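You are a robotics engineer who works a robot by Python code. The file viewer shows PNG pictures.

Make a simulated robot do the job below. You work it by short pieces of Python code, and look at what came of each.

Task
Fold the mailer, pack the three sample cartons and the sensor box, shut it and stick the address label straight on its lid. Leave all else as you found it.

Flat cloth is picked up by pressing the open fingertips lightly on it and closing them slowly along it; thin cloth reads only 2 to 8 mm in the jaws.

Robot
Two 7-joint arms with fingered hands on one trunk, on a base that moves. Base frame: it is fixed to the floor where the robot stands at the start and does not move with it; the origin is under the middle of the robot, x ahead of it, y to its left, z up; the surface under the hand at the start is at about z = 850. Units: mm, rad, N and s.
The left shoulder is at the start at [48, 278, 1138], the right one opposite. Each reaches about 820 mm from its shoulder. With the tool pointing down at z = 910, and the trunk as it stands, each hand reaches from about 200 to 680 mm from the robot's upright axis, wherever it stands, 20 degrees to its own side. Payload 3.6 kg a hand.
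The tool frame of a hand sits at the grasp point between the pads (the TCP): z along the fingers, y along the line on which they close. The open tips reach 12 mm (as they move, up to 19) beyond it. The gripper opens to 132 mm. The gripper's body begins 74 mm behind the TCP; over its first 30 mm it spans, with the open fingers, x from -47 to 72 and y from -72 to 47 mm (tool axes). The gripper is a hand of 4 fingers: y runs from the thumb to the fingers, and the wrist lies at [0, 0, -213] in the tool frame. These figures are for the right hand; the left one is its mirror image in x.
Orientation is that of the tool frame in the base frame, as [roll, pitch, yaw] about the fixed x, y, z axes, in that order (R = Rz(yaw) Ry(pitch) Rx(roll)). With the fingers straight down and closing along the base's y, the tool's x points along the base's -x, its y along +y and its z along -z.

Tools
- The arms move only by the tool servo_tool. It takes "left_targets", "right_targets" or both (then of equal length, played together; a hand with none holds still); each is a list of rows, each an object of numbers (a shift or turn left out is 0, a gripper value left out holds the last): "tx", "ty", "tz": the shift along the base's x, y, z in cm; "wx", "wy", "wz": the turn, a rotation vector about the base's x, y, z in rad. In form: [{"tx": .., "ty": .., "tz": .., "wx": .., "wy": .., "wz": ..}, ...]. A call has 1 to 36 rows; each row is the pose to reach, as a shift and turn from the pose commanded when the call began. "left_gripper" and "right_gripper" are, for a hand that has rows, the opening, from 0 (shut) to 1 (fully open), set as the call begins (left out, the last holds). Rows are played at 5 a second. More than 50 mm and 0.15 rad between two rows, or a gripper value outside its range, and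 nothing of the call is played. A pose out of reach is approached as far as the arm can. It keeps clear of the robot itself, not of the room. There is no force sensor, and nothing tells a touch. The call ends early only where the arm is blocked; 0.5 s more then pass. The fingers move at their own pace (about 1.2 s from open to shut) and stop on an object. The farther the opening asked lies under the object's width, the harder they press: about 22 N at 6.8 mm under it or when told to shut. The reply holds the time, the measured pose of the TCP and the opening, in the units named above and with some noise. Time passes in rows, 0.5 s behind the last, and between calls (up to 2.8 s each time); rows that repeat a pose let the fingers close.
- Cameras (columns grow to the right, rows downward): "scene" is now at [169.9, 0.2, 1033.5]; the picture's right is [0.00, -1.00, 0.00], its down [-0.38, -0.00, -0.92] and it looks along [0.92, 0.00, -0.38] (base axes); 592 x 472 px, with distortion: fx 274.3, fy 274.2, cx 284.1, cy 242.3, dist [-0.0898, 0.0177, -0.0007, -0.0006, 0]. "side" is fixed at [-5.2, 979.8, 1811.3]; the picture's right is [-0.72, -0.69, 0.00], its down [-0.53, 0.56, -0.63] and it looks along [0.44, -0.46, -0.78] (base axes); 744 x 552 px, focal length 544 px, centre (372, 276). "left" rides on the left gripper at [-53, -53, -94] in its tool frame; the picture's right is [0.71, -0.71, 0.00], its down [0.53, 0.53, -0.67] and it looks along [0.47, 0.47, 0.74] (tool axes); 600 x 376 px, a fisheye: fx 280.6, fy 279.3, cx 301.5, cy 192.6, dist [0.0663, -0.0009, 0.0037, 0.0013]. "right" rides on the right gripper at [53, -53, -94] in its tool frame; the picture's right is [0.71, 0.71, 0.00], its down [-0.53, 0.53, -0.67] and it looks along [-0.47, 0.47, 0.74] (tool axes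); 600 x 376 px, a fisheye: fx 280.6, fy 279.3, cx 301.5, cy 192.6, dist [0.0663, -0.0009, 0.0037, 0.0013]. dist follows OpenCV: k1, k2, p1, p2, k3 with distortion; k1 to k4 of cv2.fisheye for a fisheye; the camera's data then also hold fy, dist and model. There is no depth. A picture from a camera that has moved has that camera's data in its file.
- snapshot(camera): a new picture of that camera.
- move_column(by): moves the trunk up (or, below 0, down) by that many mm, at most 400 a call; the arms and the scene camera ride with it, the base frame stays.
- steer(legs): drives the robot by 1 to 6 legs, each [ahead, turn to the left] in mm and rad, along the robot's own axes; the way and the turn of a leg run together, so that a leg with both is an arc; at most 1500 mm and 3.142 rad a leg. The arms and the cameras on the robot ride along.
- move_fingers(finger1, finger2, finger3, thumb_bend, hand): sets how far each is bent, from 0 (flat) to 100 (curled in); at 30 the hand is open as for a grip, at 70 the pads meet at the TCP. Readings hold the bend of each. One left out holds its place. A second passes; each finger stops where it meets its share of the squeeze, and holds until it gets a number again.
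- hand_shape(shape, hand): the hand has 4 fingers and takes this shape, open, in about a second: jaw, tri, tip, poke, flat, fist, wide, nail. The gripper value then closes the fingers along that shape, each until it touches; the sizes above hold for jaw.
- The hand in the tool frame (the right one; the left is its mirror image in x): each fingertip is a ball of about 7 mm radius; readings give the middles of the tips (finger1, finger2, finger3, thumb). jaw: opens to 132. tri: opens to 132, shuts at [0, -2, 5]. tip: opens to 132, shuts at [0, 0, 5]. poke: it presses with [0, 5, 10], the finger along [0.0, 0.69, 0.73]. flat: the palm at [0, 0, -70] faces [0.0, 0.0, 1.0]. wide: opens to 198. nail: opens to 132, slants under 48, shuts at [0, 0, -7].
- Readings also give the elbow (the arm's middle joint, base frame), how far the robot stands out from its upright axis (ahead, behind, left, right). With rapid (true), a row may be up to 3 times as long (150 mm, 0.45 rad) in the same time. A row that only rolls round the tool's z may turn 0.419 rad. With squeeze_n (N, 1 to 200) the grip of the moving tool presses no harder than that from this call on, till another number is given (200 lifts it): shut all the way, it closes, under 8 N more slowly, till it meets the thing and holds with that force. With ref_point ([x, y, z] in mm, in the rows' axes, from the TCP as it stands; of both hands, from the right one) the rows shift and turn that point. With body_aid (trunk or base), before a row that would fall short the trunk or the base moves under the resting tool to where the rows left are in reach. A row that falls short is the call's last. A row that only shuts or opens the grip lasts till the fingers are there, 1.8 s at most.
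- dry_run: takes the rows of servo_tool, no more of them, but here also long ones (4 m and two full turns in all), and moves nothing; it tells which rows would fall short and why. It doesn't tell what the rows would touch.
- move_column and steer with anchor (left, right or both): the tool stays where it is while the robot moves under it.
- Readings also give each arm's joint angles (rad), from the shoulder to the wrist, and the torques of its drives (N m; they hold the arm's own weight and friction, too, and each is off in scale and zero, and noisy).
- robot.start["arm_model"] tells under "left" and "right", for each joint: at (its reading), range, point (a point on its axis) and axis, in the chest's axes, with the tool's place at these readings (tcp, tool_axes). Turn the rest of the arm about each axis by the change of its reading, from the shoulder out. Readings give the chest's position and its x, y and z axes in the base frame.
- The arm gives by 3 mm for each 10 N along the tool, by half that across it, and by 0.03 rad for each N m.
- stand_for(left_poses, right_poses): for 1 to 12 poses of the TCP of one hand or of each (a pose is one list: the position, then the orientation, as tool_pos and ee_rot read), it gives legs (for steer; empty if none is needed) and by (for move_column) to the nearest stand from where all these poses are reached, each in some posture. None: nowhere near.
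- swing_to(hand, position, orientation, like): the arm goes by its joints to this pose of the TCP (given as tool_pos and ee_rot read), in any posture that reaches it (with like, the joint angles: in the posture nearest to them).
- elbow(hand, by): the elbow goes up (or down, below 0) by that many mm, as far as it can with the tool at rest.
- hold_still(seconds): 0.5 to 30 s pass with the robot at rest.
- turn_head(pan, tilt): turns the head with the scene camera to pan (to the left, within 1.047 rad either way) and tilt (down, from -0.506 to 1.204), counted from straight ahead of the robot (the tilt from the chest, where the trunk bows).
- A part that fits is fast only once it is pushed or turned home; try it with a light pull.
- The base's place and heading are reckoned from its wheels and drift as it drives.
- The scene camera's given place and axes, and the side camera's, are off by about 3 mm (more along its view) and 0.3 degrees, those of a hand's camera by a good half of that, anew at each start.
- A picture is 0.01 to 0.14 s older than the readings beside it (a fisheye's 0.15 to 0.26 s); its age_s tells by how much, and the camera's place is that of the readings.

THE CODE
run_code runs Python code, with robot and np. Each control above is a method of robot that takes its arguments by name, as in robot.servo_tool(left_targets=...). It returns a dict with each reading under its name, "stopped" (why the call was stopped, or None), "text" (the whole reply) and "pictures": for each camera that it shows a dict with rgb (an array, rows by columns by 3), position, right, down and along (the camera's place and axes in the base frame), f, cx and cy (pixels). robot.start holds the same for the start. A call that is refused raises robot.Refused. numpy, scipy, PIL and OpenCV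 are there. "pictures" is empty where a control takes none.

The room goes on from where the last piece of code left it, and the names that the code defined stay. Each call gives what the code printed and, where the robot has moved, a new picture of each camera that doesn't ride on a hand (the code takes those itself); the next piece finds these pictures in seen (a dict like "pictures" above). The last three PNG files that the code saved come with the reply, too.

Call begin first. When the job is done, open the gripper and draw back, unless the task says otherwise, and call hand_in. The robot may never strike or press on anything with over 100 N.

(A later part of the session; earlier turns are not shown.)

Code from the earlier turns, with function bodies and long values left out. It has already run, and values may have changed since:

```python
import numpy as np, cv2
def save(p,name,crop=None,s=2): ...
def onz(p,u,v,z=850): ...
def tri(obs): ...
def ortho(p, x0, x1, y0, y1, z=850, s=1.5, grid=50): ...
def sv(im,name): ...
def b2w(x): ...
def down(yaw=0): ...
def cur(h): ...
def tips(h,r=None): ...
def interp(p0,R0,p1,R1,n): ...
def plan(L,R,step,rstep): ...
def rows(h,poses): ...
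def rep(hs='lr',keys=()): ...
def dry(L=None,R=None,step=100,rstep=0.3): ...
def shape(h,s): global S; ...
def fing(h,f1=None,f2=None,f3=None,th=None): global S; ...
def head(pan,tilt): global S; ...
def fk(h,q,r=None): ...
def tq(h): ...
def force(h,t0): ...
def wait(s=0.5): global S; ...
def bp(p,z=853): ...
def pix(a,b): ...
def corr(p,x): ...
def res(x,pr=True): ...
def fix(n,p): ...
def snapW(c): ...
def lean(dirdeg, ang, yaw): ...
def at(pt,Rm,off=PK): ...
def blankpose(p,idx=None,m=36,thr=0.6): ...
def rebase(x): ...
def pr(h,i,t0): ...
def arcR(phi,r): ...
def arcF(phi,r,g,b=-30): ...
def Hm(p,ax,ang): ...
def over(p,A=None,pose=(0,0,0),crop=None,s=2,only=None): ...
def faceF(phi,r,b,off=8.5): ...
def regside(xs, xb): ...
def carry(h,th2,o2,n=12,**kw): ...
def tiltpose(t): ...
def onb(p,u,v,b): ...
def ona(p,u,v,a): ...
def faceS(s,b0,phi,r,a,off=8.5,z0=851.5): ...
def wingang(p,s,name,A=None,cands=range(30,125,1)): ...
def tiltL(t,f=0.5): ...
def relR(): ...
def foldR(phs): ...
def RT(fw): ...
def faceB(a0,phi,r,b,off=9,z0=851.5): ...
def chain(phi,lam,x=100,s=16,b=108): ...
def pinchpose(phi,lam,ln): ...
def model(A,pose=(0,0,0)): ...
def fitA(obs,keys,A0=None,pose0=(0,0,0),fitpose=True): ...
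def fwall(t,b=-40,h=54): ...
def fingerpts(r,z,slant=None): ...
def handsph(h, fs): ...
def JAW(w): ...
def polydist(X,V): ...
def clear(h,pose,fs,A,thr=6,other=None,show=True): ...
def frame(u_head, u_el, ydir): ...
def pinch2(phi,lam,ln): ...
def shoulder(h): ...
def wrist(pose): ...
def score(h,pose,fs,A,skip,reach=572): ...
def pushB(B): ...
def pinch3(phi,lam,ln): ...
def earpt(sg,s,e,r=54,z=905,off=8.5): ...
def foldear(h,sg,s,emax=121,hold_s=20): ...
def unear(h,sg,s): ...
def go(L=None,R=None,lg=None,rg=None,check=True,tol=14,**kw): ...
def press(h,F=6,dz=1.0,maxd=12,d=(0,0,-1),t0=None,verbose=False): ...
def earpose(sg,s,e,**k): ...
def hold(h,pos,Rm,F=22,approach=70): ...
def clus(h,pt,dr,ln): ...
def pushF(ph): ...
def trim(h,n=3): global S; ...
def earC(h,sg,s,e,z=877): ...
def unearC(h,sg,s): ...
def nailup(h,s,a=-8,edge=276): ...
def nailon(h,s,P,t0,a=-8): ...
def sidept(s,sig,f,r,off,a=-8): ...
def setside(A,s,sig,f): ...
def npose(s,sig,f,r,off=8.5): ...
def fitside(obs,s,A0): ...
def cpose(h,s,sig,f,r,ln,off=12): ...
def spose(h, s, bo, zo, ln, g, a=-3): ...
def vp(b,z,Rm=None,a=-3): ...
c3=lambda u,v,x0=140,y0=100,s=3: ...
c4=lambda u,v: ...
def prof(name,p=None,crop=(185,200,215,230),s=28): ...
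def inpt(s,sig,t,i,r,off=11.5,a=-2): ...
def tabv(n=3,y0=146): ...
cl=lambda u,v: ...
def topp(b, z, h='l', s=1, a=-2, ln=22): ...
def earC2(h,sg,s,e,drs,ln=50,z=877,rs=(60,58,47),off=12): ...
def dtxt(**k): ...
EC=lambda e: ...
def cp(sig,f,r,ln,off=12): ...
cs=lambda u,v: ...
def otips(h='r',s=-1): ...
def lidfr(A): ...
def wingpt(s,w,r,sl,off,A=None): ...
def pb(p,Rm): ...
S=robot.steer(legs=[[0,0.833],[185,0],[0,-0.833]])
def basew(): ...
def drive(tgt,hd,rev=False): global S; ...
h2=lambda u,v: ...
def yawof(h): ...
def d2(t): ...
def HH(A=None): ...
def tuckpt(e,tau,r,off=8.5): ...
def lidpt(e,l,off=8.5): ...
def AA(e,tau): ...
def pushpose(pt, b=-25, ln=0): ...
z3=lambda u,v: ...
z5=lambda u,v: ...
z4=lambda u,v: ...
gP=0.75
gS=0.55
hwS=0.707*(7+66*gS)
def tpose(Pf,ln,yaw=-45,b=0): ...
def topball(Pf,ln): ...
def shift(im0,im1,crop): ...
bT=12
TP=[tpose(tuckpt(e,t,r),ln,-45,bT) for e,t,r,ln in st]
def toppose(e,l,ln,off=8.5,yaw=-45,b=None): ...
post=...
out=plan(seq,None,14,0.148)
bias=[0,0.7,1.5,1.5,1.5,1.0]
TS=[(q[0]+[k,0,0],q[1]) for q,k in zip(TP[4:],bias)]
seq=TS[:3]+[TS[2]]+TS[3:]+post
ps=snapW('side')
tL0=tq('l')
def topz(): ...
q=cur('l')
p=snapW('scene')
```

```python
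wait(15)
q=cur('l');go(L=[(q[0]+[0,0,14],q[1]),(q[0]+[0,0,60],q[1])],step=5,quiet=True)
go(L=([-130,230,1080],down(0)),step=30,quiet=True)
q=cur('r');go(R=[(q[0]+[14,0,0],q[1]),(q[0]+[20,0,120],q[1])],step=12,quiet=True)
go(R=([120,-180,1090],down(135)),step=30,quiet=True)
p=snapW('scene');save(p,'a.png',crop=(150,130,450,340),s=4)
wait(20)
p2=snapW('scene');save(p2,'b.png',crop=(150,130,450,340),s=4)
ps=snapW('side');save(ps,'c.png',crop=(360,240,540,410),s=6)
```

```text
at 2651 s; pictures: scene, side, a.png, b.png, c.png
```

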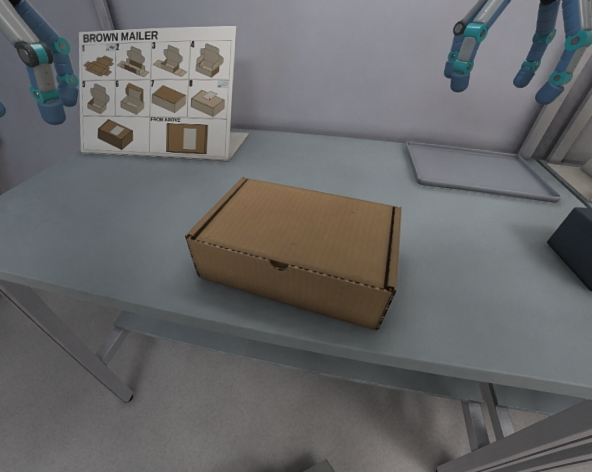

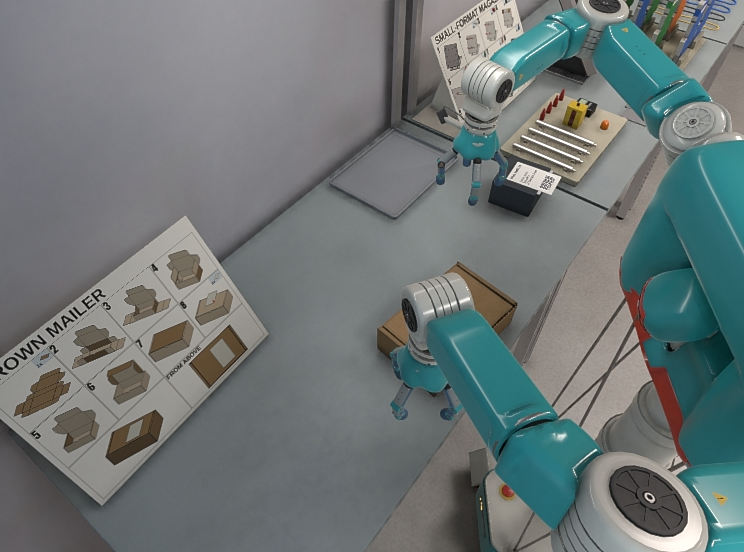

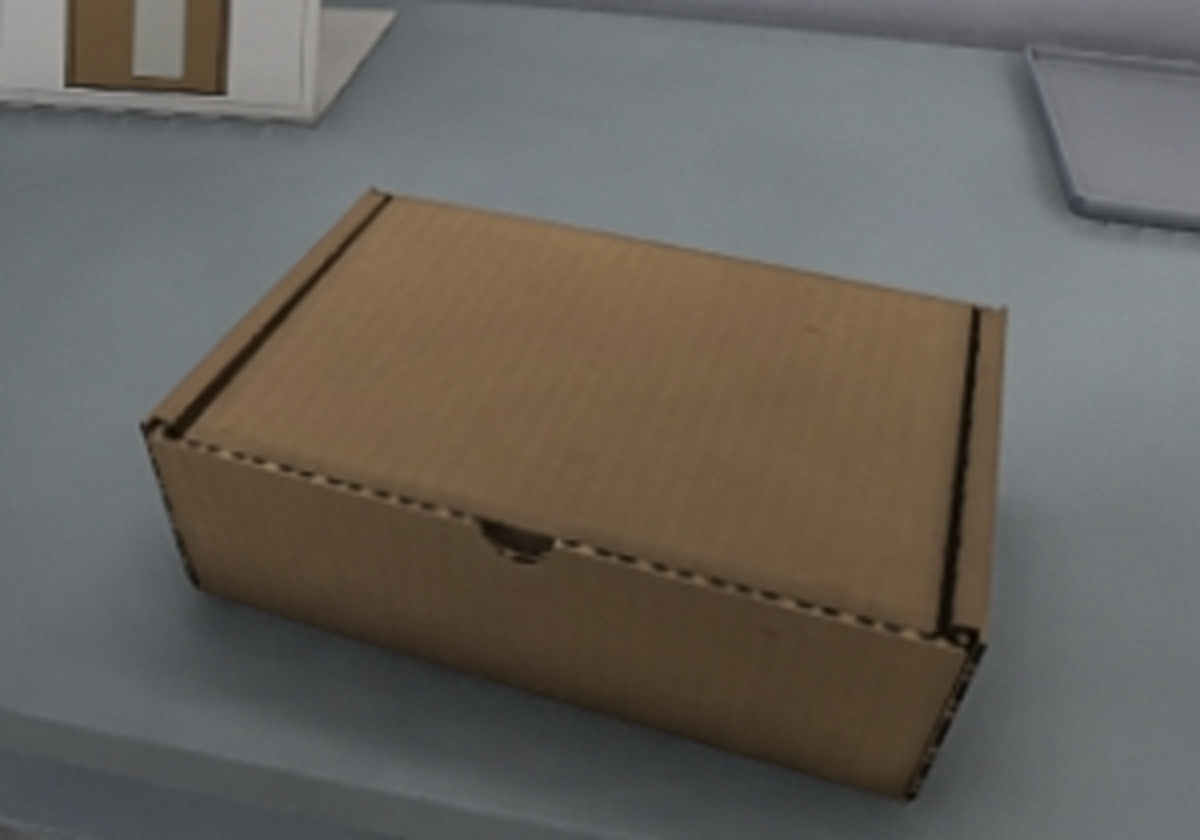

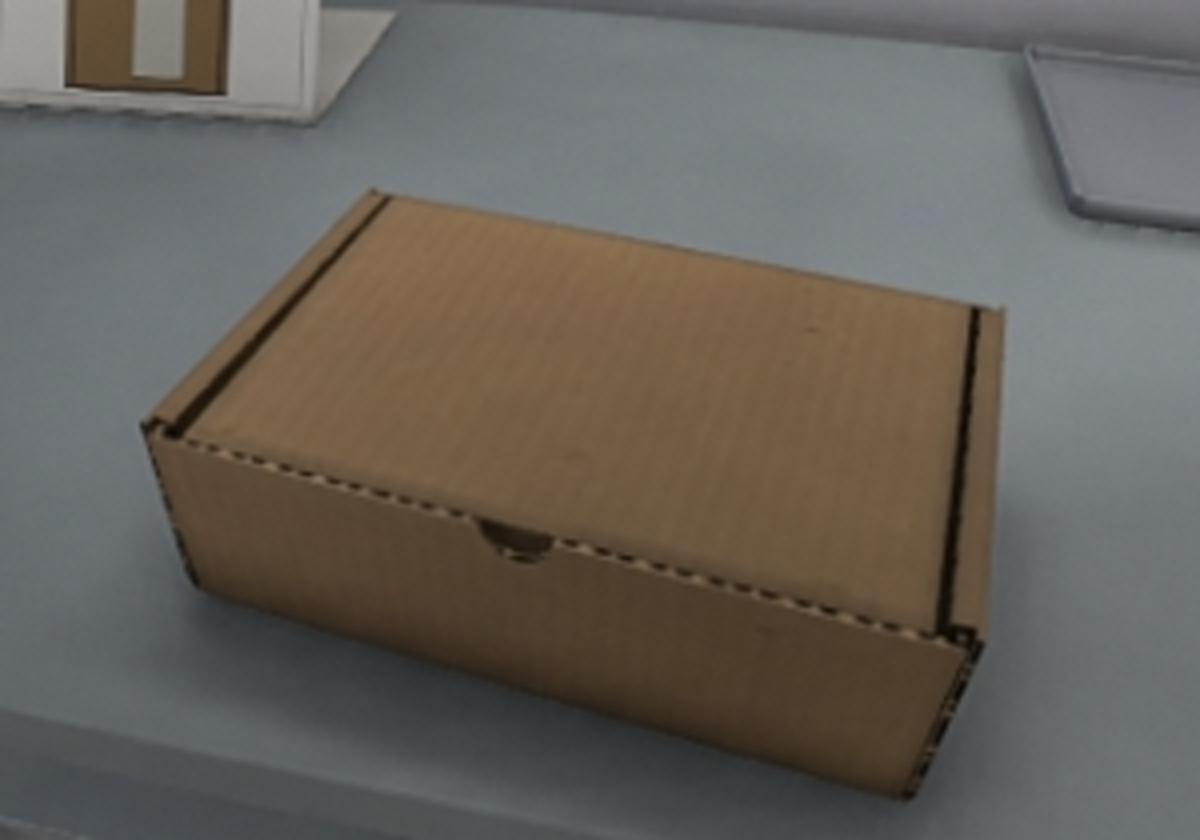

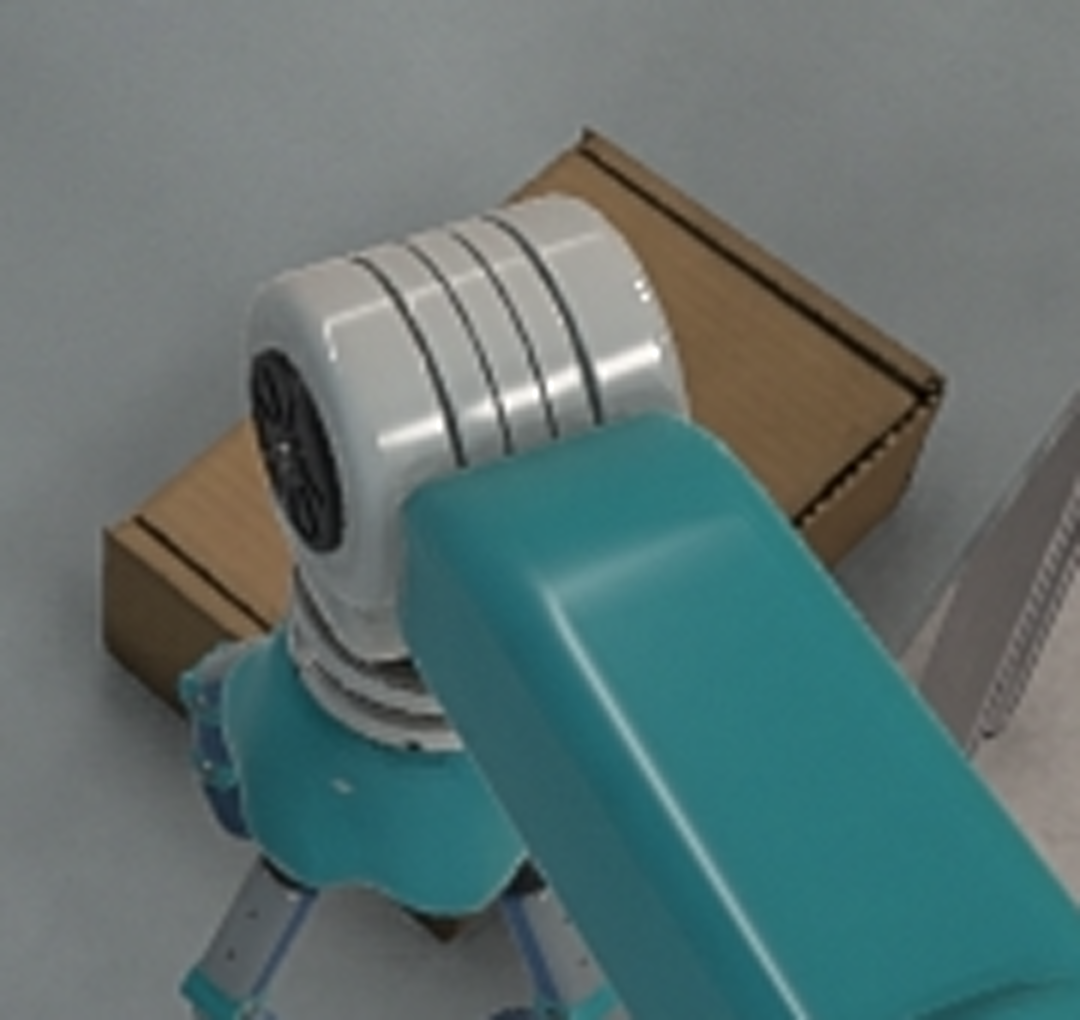

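```python
w=[([130,-330,1050],down(150)),([100,-440,1020],down(180))]
print(dtxt(R=w))
go(R=w,rg=1.0,step=25,hold=4)
pA=snapW('right');save(pA,'a.png')
go(R=([120,-430,1010],down(135)),step=25,hold=4)
pB=snapW('right');save(pB,'b.png')
go(R=([110,-400,1000],down(225)),step=25,hold=4)
pC=snapW('right');save(pC,'c.png')
```

```text
every row is in reach
  r [  98.9 -440.  1019.5] err [-1.1  0.  -0.5] rerr [0.1 0.  0.2] w 132.1 q [ 0.67  2.33 -1.44  2.26 -1.33  0.74 -0.76]
  r [ 118.9 -431.4 1009. ] err [-1.1 -1.4 -1. ] rerr [ 0.  -0.1  0. ] w 132.1 q [ 0.58  2.25 -1.34  2.2  -1.31  0.74  0.04]
  r [ 109.5 -401.1 1000.6] err [-0.5 -1.1  0.6] rerr [-0.2  0.2 -0.2] w 132.1 q [ 0.64  2.19 -1.34  2.26 -1.44  0.79 -1.34]
at 2660 s; pictures: scene, side, a.png, b.png, c.png
```

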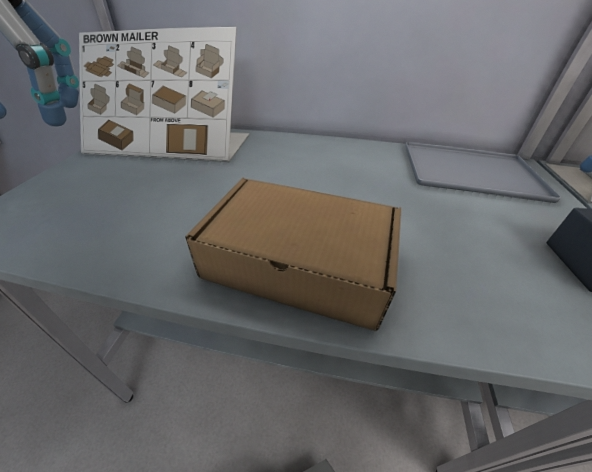

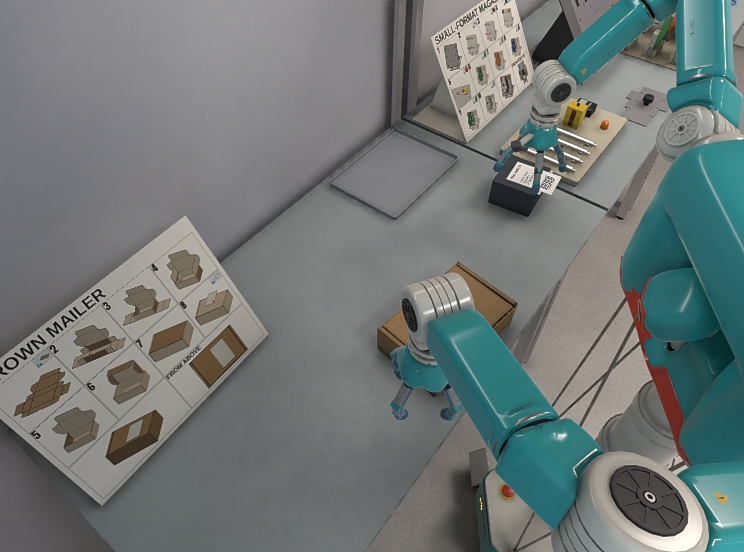

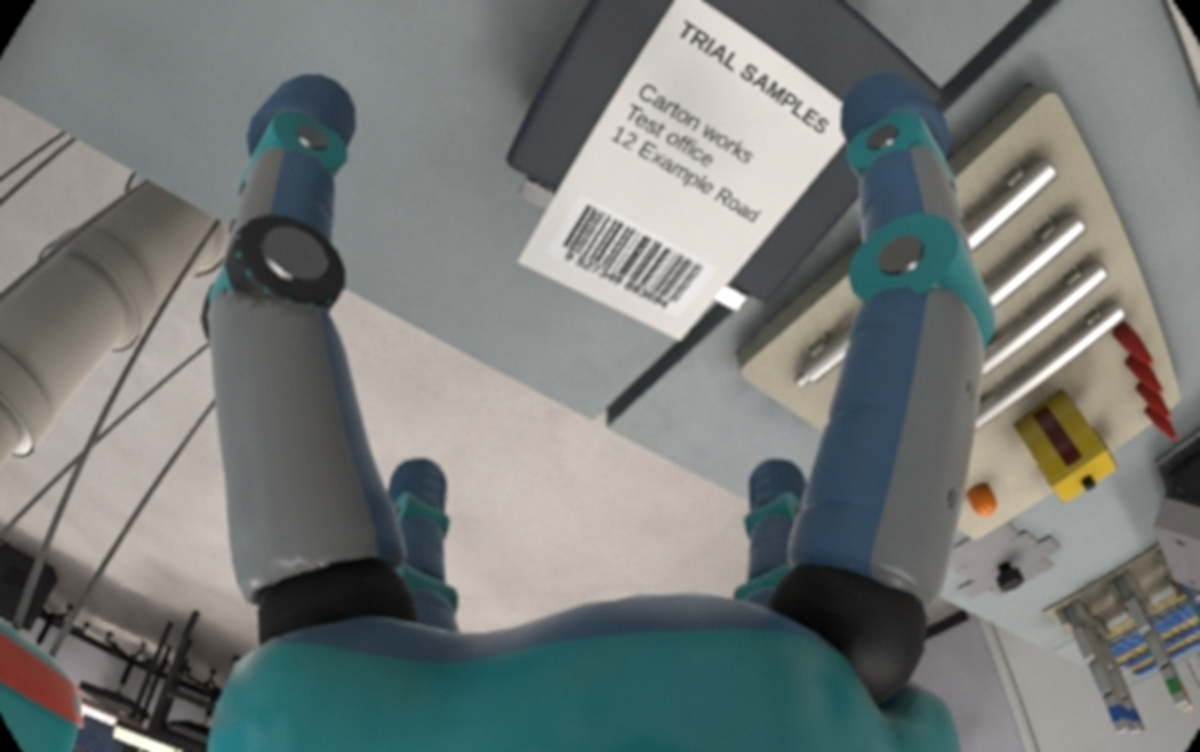

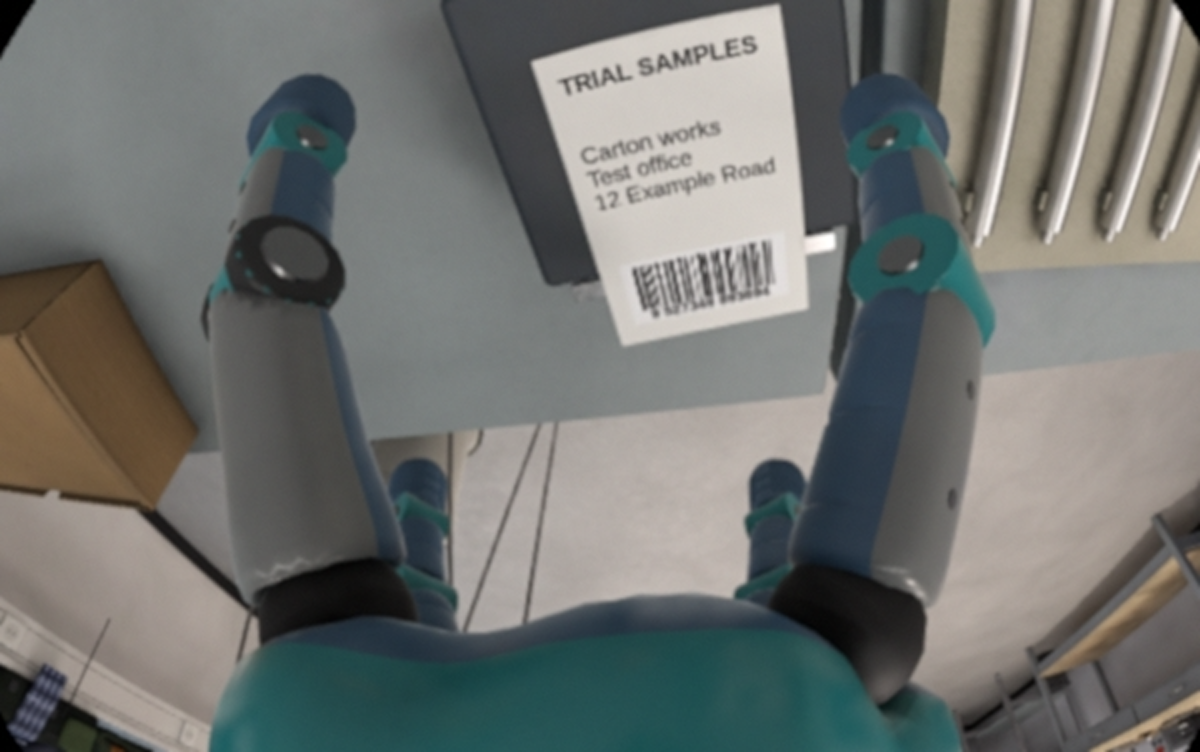

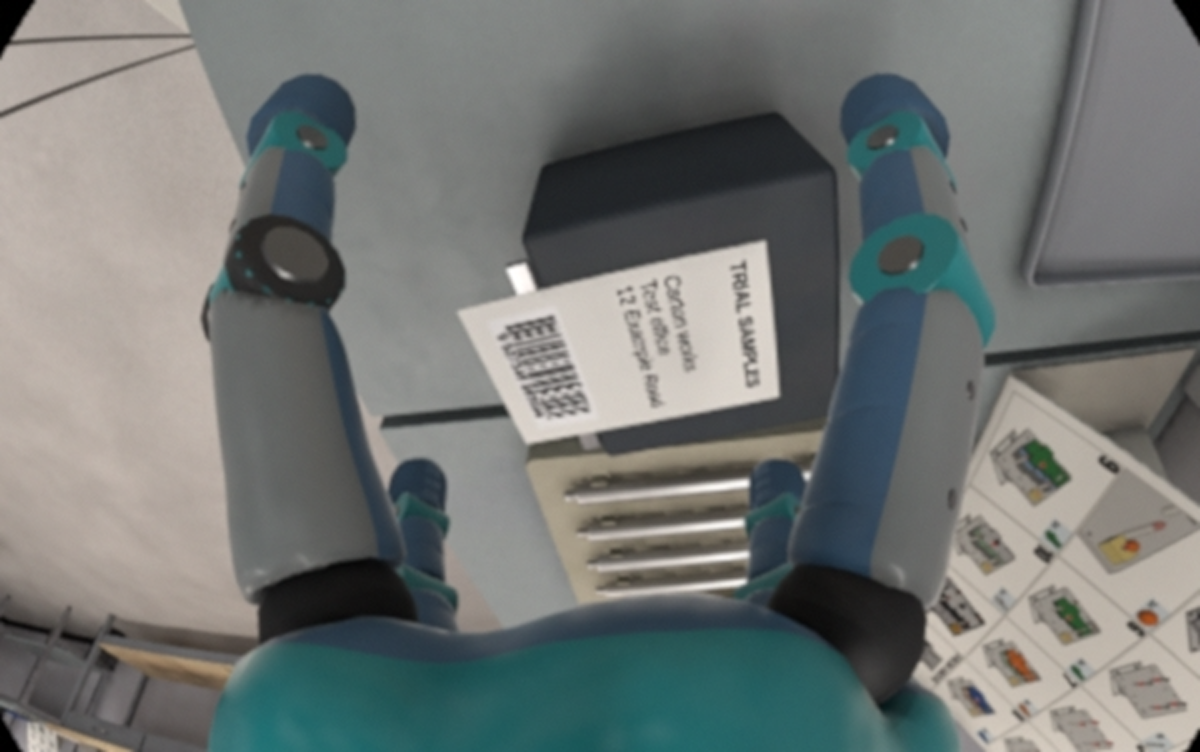

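```python
def T3(*o): 
    X,r=tri([(p_,*h2(u,v)) for p_,u,v in o]);print(np.round(X,1),r);return X
NL=T3((pA,518,262),(pB,622,346),(pC,457,312))
NR=T3((pA,681,339),(pB,808,309),(pC,526,444))
FL=T3((pB,531,62),(pC,766,240))
FR=T3((pB,779,4),(pC,779,397))
print('len',np.linalg.norm(FL-NL),np.linalg.norm(FR-NR),'wid',np.linalg.norm(NL-NR),np.linalg.norm(FL-FR),'axis',np.degrees(np.arctan2(*((FL+FR-NL-NR)[1::-1]))))
print('disp');T3((pA,507,160),(pB,545,285),(pC,524,238));T3((pB,442,3),(pC,834,168));T3((pA,760,300),(pC,610,453))
print('bar');T3((pA,521,193),(pB,571,297),(pC,505,266));T3((pA,737,311),(pB,835,250),(pC,583,449))
sv(np.hstack([ortho(pB,20,220,-540,-370,z=NL[2],s=4,grid=25),ortho(pC,20,220,-540,-370,z=NL[2],s=4,grid=25)]),'a.png')
head(-1.04,0.62);pS=snapW('scene');save(pS,'b.png')
```

```text
[  57.4 -437.7  927.5] [1.0, 0.7, 0.8]
[  76.8 -511.5  926.7] [1.5, 0.7, 1.0]
[ 166.7 -407.6  927. ] [0.5, 0.5]
[ 186.6 -481.4  927. ] [0.8, 0.8]
len 113.40507708114441 113.89763818846652 wid 76.28188624442953 76.4220380462384 axis 15.376884229378174
disp
[  85.2 -408.3  925.9] [1.2, 0.9, 1.2]
[ 186.5 -381.   924.1] [0.1, 0.1]
[ 114.1 -521.8  923.3] [0.1, 0.1]
bar
[  78.6 -419.1  925.5] [2.2, 2.3, 2.2]
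[ 102.6 -517.7  924.4] [1.6, 0.9, 1.0]
at 2662 s; pictures: scene, side, a.png, b.png
```

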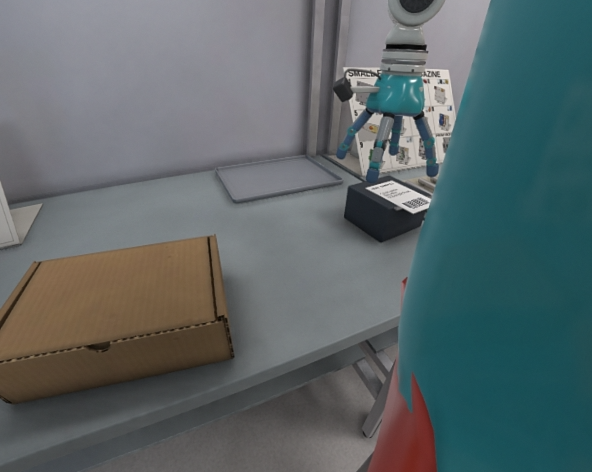

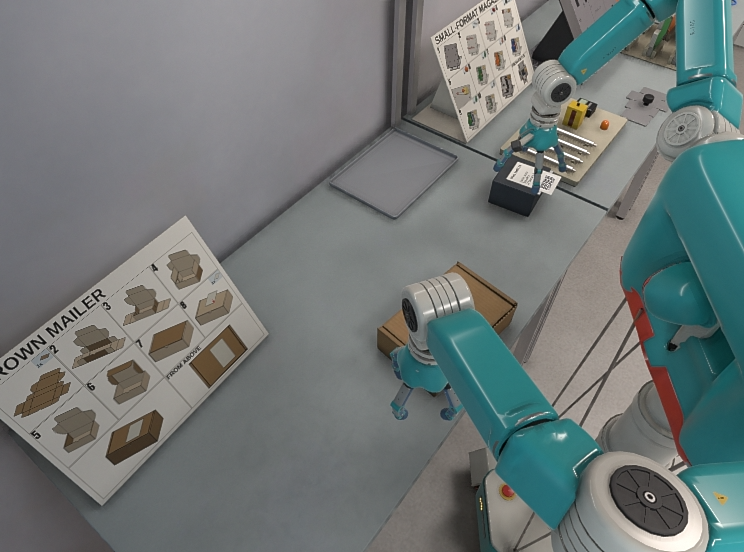

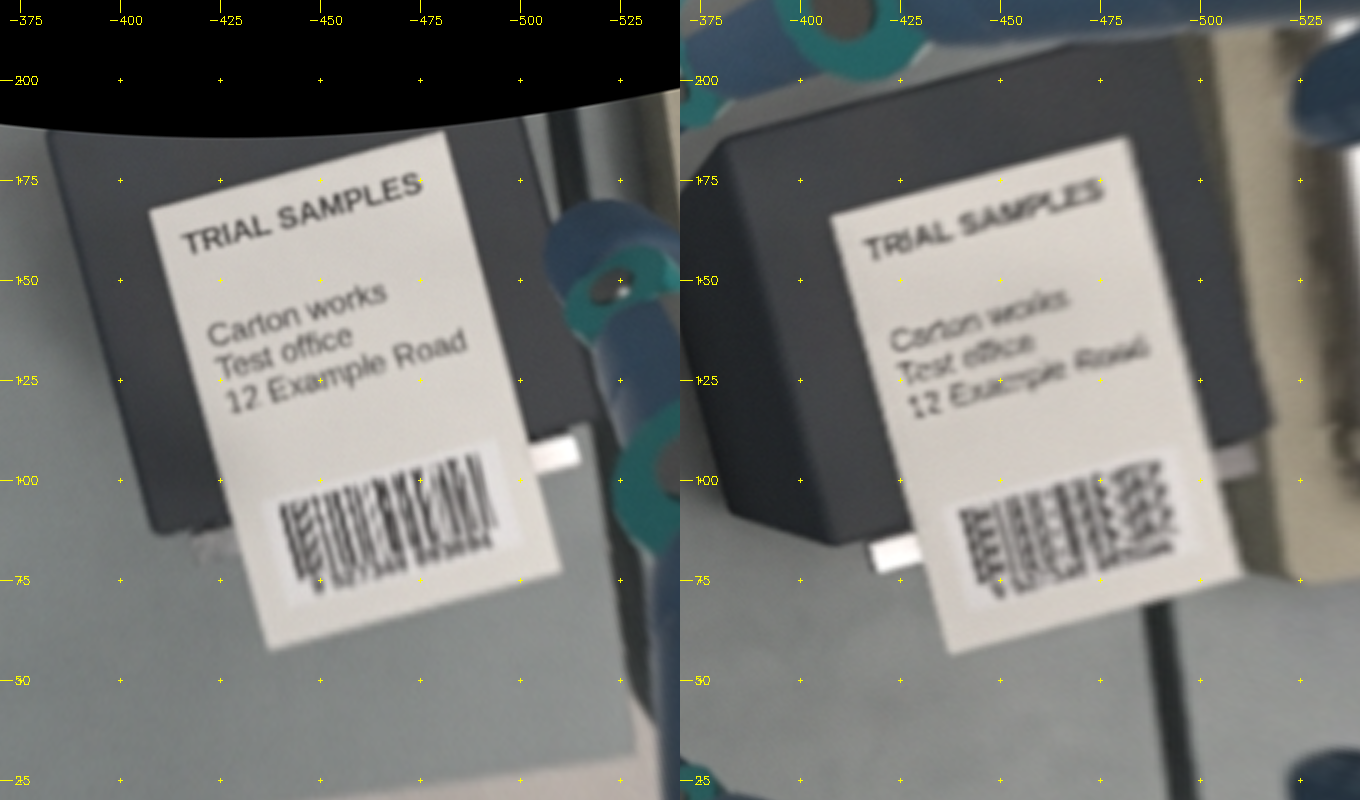

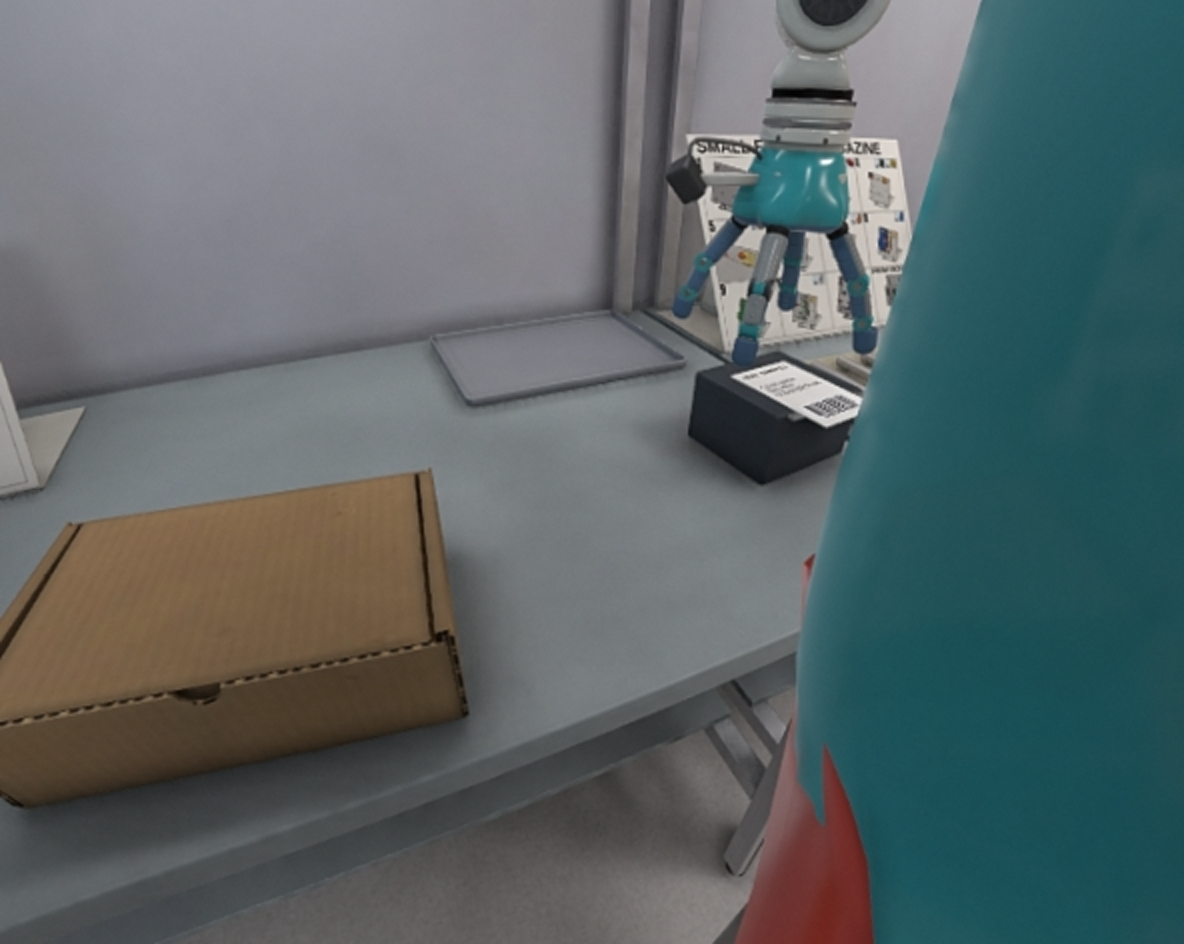

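```python
go(R=([20,-330,1110],down(180)),rg=0.4,step=30,hold=1,quiet=True)
drive((-580,-110),-10,rev=True)
head(0.1,0.62);p=snapW('scene');save(p,'a.png')
AC=AA(181,88)
sv(over(p,AC,crop=(130,130,330,290),s=6,only=['F','lid','sR']),'b.png')
print(shoulder('r'),shoulder('l'),cur('r')[0],cur('l')[0],yawof('r'),yawof('l'))
```

```text
Traceback (most recent call last):
  File "code228", line 1, in <module>
    go(R=([20,-330,1110],down(180)),rg=0.4,step=30,hold=1,quiet=True)
    ~~^^^^^^^^^^^^^^^^^^^^^^^^^^^^^^^^^^^^^^^^^^^^^^^^^^^^^^^^^^^^^^^
  File "code76", line 8, in go
    if 'fall short' in t: raise RuntimeError(t)
                          ^^^^^^^^^^^^^^^^^^^^^
RuntimeError: right hand would fall short: row 3, 4 (row 3: joint 2, 4 at its end (1 is at the shoulder); short by 6.0 mm and 0.017 rad; the last pose is in reach with the trunk moved by -50.0 mm; with body_aid the robot looks for a place from which the rows are in reach)
right fingertips at the last pose, as now bent (base frame): [[399.0, 99.0, 1105.0], [324.0, 28.0, 1105.0], [253.0, 103.0, 1106.0], [327.0, 174.0, 1106.0]]
at 2662 s; pictures: scene, side
```

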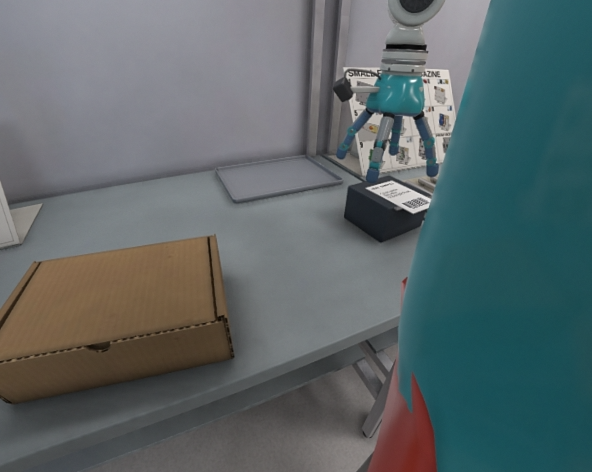

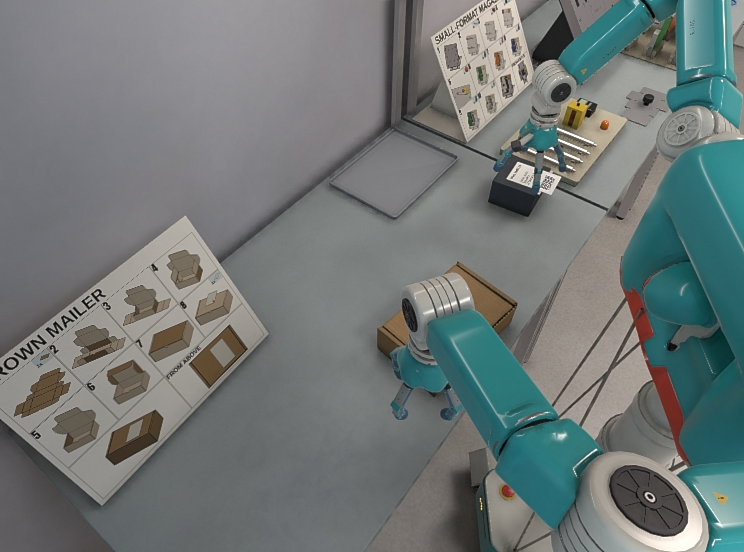

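```python
go(R=[([120,-300,1080],down(190)),([40,-130,1110],down(170))],rg=0.4,step=30,hold=1,quiet=True)
print(b2w(S['right_elbow']),b2w(S['left_elbow']),S['stands out'])
drive((-580,-110),-10,rev=True)
head(0.1,0.62);p=snapW('scene');save(p,'a.png')
AC=AA(181,88)
sv(over(p,AC,crop=(130,130,330,290),s=6,only=['F','lid','sR']),'b.png')
print(shoulder('r'),shoulder('l'),cur('r')[0],cur('l')[0],yawof('r'),yawof('l'))
```

```text
[ 118.92 -406.67 1303.3 ] [-400.08  312.42 1343.4 ] [532.0, 261.0, 401.0, 606.0]
[[0, -1.0748630904630831], [-178.42600270998128, 0], [0, 0.11960709327659404]]
None (array([-574.67,  -69.63]), np.float64(-12.56364251973567))
[-598.18 -351.56 1276.07] [-476.13  189.83 1286.25] [-303.71 -431.4  1109.9 ] [ -93.61  -96.02 1082.3 ] 112.7761838247838 -57.288307089348315
at 2672 s; pictures: scene, side, a.png, b.png
```

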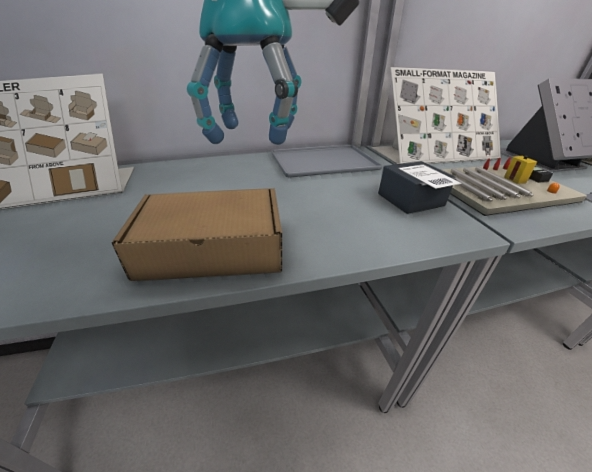

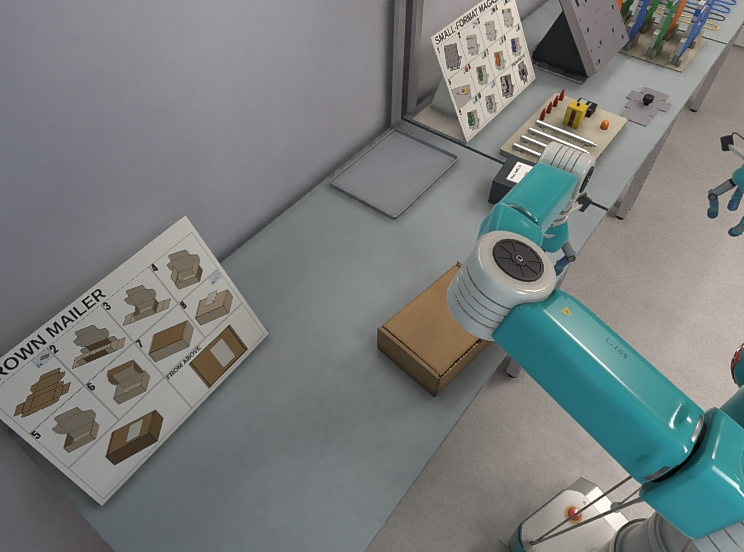

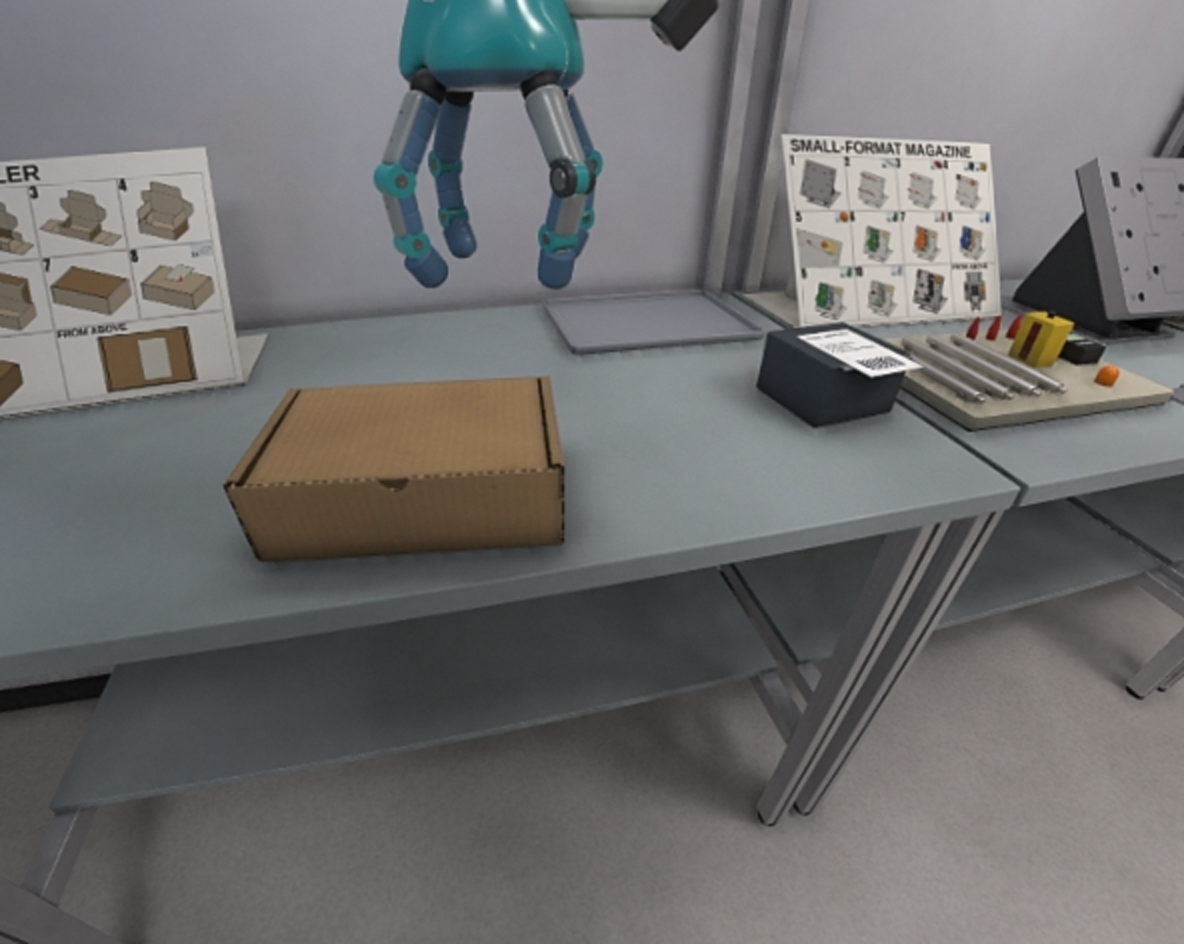

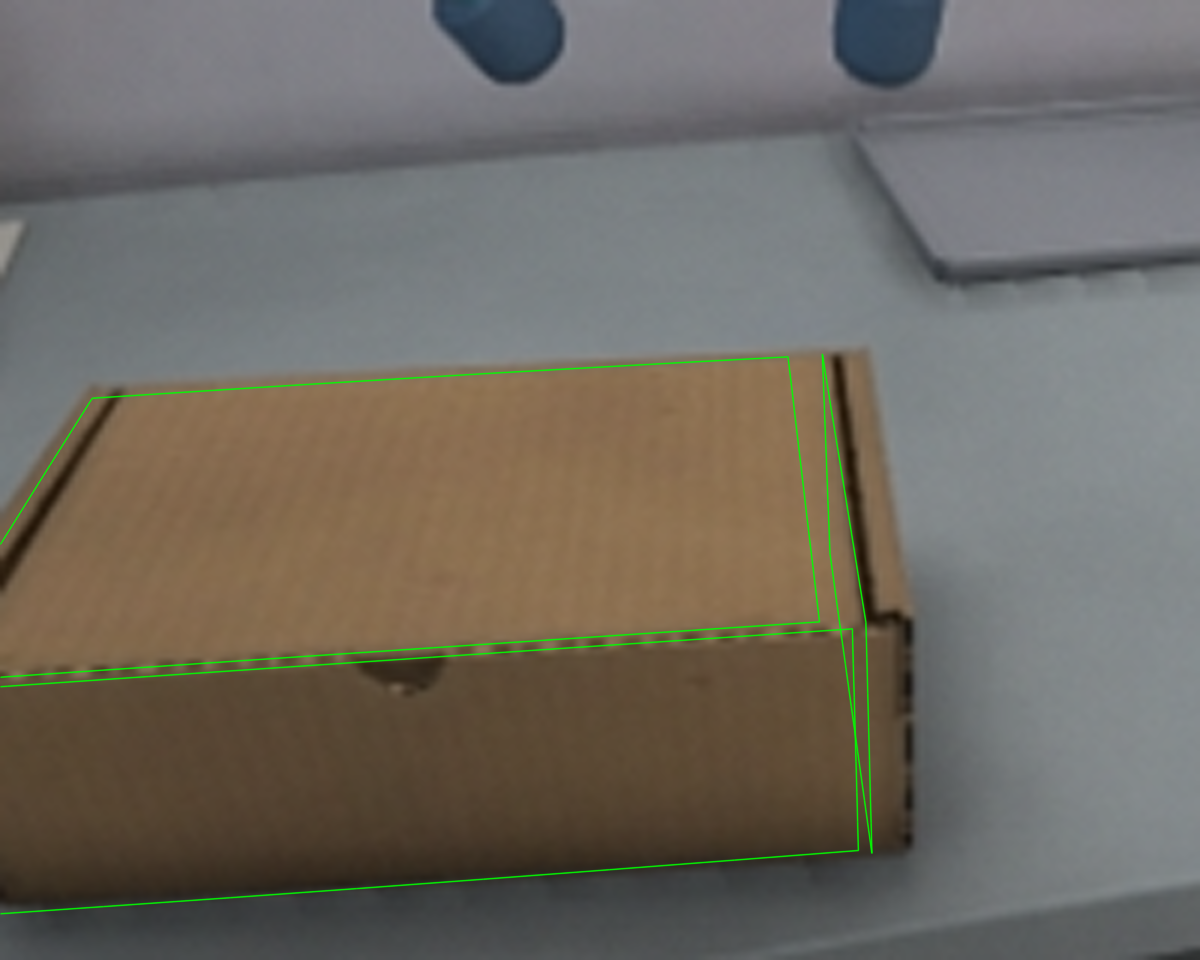

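```python
obs=[(p,'F',1,h2(232,488)),(p,'F',2,h2(559,470)),(p,'F',3,h2(559,543)),(p,'F',0,h2(264,558)),(p,'B',1,h2(295,390)),(p,'B',2,h2(546,379))]
x=fitA(obs,[],AC);regside((0,0,0),x[:3]);rebase(x[:3])
p=snapW('scene')
print([onz(p,*h2(u,v),927) for u,v in((869,377),(921,366),(798,336),(843,329))])
def lpose(c,psi,pitch,h='r'): return clus(h,c,psi,90-pitch)
uL=lambda psi:np.array([np.cos(np.radians(psi)),np.sin(np.radians(psi)),0])
N0=np.array([67.1,-474.6,927]);psi=15.3
go(L=([-120,260,1080],down(20)),lg=0,step=30,quiet=True)
for dz in (0,):
    w=[lpose(N0-uL(psi)*120+[0,0,90],psi,40),lpose(N0-uL(psi)*60+[0,0,10],psi,12),lpose(N0+uL(psi)*9,psi,12),lpose(N0+[-20,0,80],psi,12),lpose([-60,-200,1020],5,12),lpose([-48,0,1000],0,15),lpose([-48,0,953],0,15)]
    print(dtxt(R=w),[np.linalg.norm(wrist(q)-shoulder('r')).round() for q in w])
print(dtxt(L=[([45,0,1000],down(45)),([45,0,935],down(45))]),dtxt(L=[clus('l',[45,0,1000],-90,25),clus('l',[45,0,935],-90,25)]))
```

```text
fit [  0.7  -12.1   -1.29] res [-0.3 -0.1 -0.5 -0.2 -0.2  0.3  1.2  1.4  1.5  0.1 -0.7 -0.4]
[array([  53.36, -437.65,  927.  ]), array([  76.96, -512.75,  927.  ]), array([ 167.82, -415.03,  927.  ]), array([ 188.85, -483.45,  927.  ])]
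right hand would fall short: row 10, 11, 12, 13, 14, 15 (row 10: the arm would meet the robot's body; short by 21.0 mm and 0.017 rad; the last pose is [np.float64(445.0), np.float64(528.0), np.float64(579.0), np.float64(518.0), np.float64(404.0), np.float64(532.0), np.float64(553.0)]
every row is in reach every row is in reach
at 2676 s; pictures: scene, side
```

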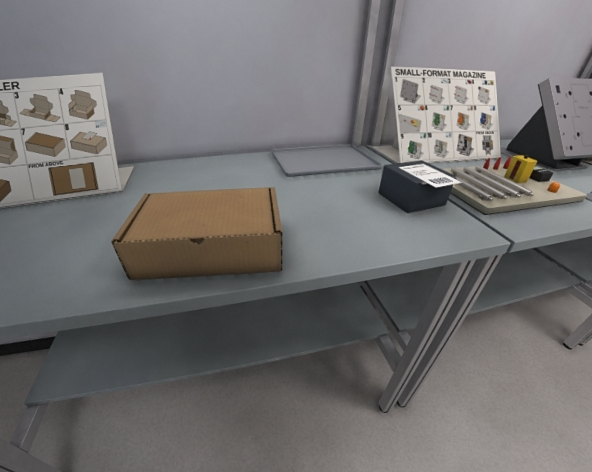

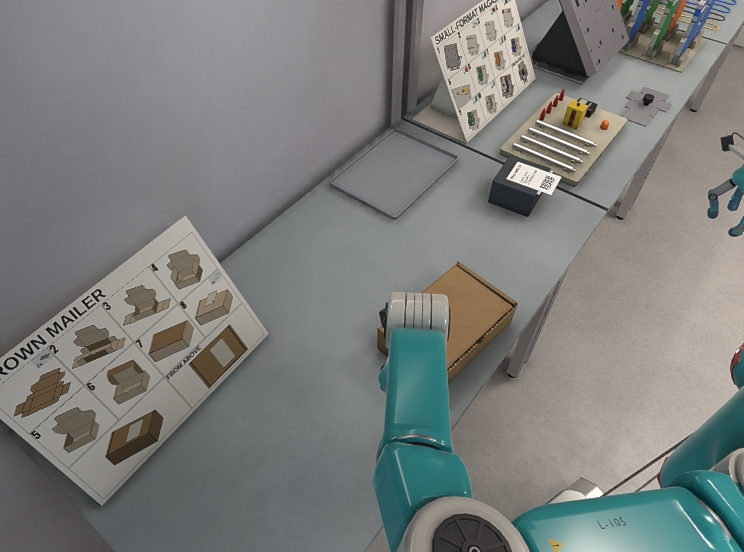

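```python
rp=[pb(*q) for q in (lpose([-48,0,1000],0,15),lpose([-48,0,953],0,15),lpose([-120,0,960],0,15))]
lp=[pb(np.array([45,0,1020.]),down(45)),pb(np.array([45,0,935.]),down(45)),pb(np.array([-45,0,935.]),down(45))]
r=robot.stand_for(right_poses=rp,left_poses=lp);print(r['text'] if r else r)
print(dtxt(R=w[:4]))
gL=0.3
go(R=w[0],rg=gL,step=30,rstep=0.13,hold=1)
go(R=lpose(N0-uL(psi)*45+[0,0,3],psi,12),step=20,hold=3)
trim('r')
go(R=lpose(N0-uL(psi)*35,psi,12),step=10,hold=3)
pD=snapW('right');save(pD,'a.png')
sv(ortho(pD,20,220,-550,-380,z=927,s=4,grid=25),'b.png')
save(snapW('scene'),'c.png',crop=(360,120,560,280),s=5)
print(tips('r'))
```

```text
legs: [[0.0, 1.107], [167.7, 0.0], [0.0, -1.368]]
by: 0.0
every row is in reach
  r [ -52.5 -507.1 1020.7] err [-0.2  0.1  0.5] rerr [-0.1  0.1  0.1] w 39.4 q [ 0.83  1.2  -0.96  1.67 -1.99  0.56 -0.5 ]
  r [  17.9 -486.8  929.9] err [-1.   1.  -1.1] rerr [-0.1  0.1  0.1] w 39.4 q [ 0.7   0.79 -1.02  1.12 -2.26 -0.21 -0.53]
trim r [-1.29  0.63 -1.14]
  r [  30.  -484.8  929.2] err [1.3 0.3 1.2] rerr [-0.   0.2  0.2] w 39.4 q [ 0.74  0.77 -1.06  1.06 -2.26 -0.23 -0.5 ]
[[  43.43 -501.16  946.73]
 [  36.06 -501.74  909.81]
 [  26.29 -466.51  909.89]
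 [  33.45 -464.75  946.42]]
at 2684 s; pictures: scene, side, a.png, b.png, c.png
```

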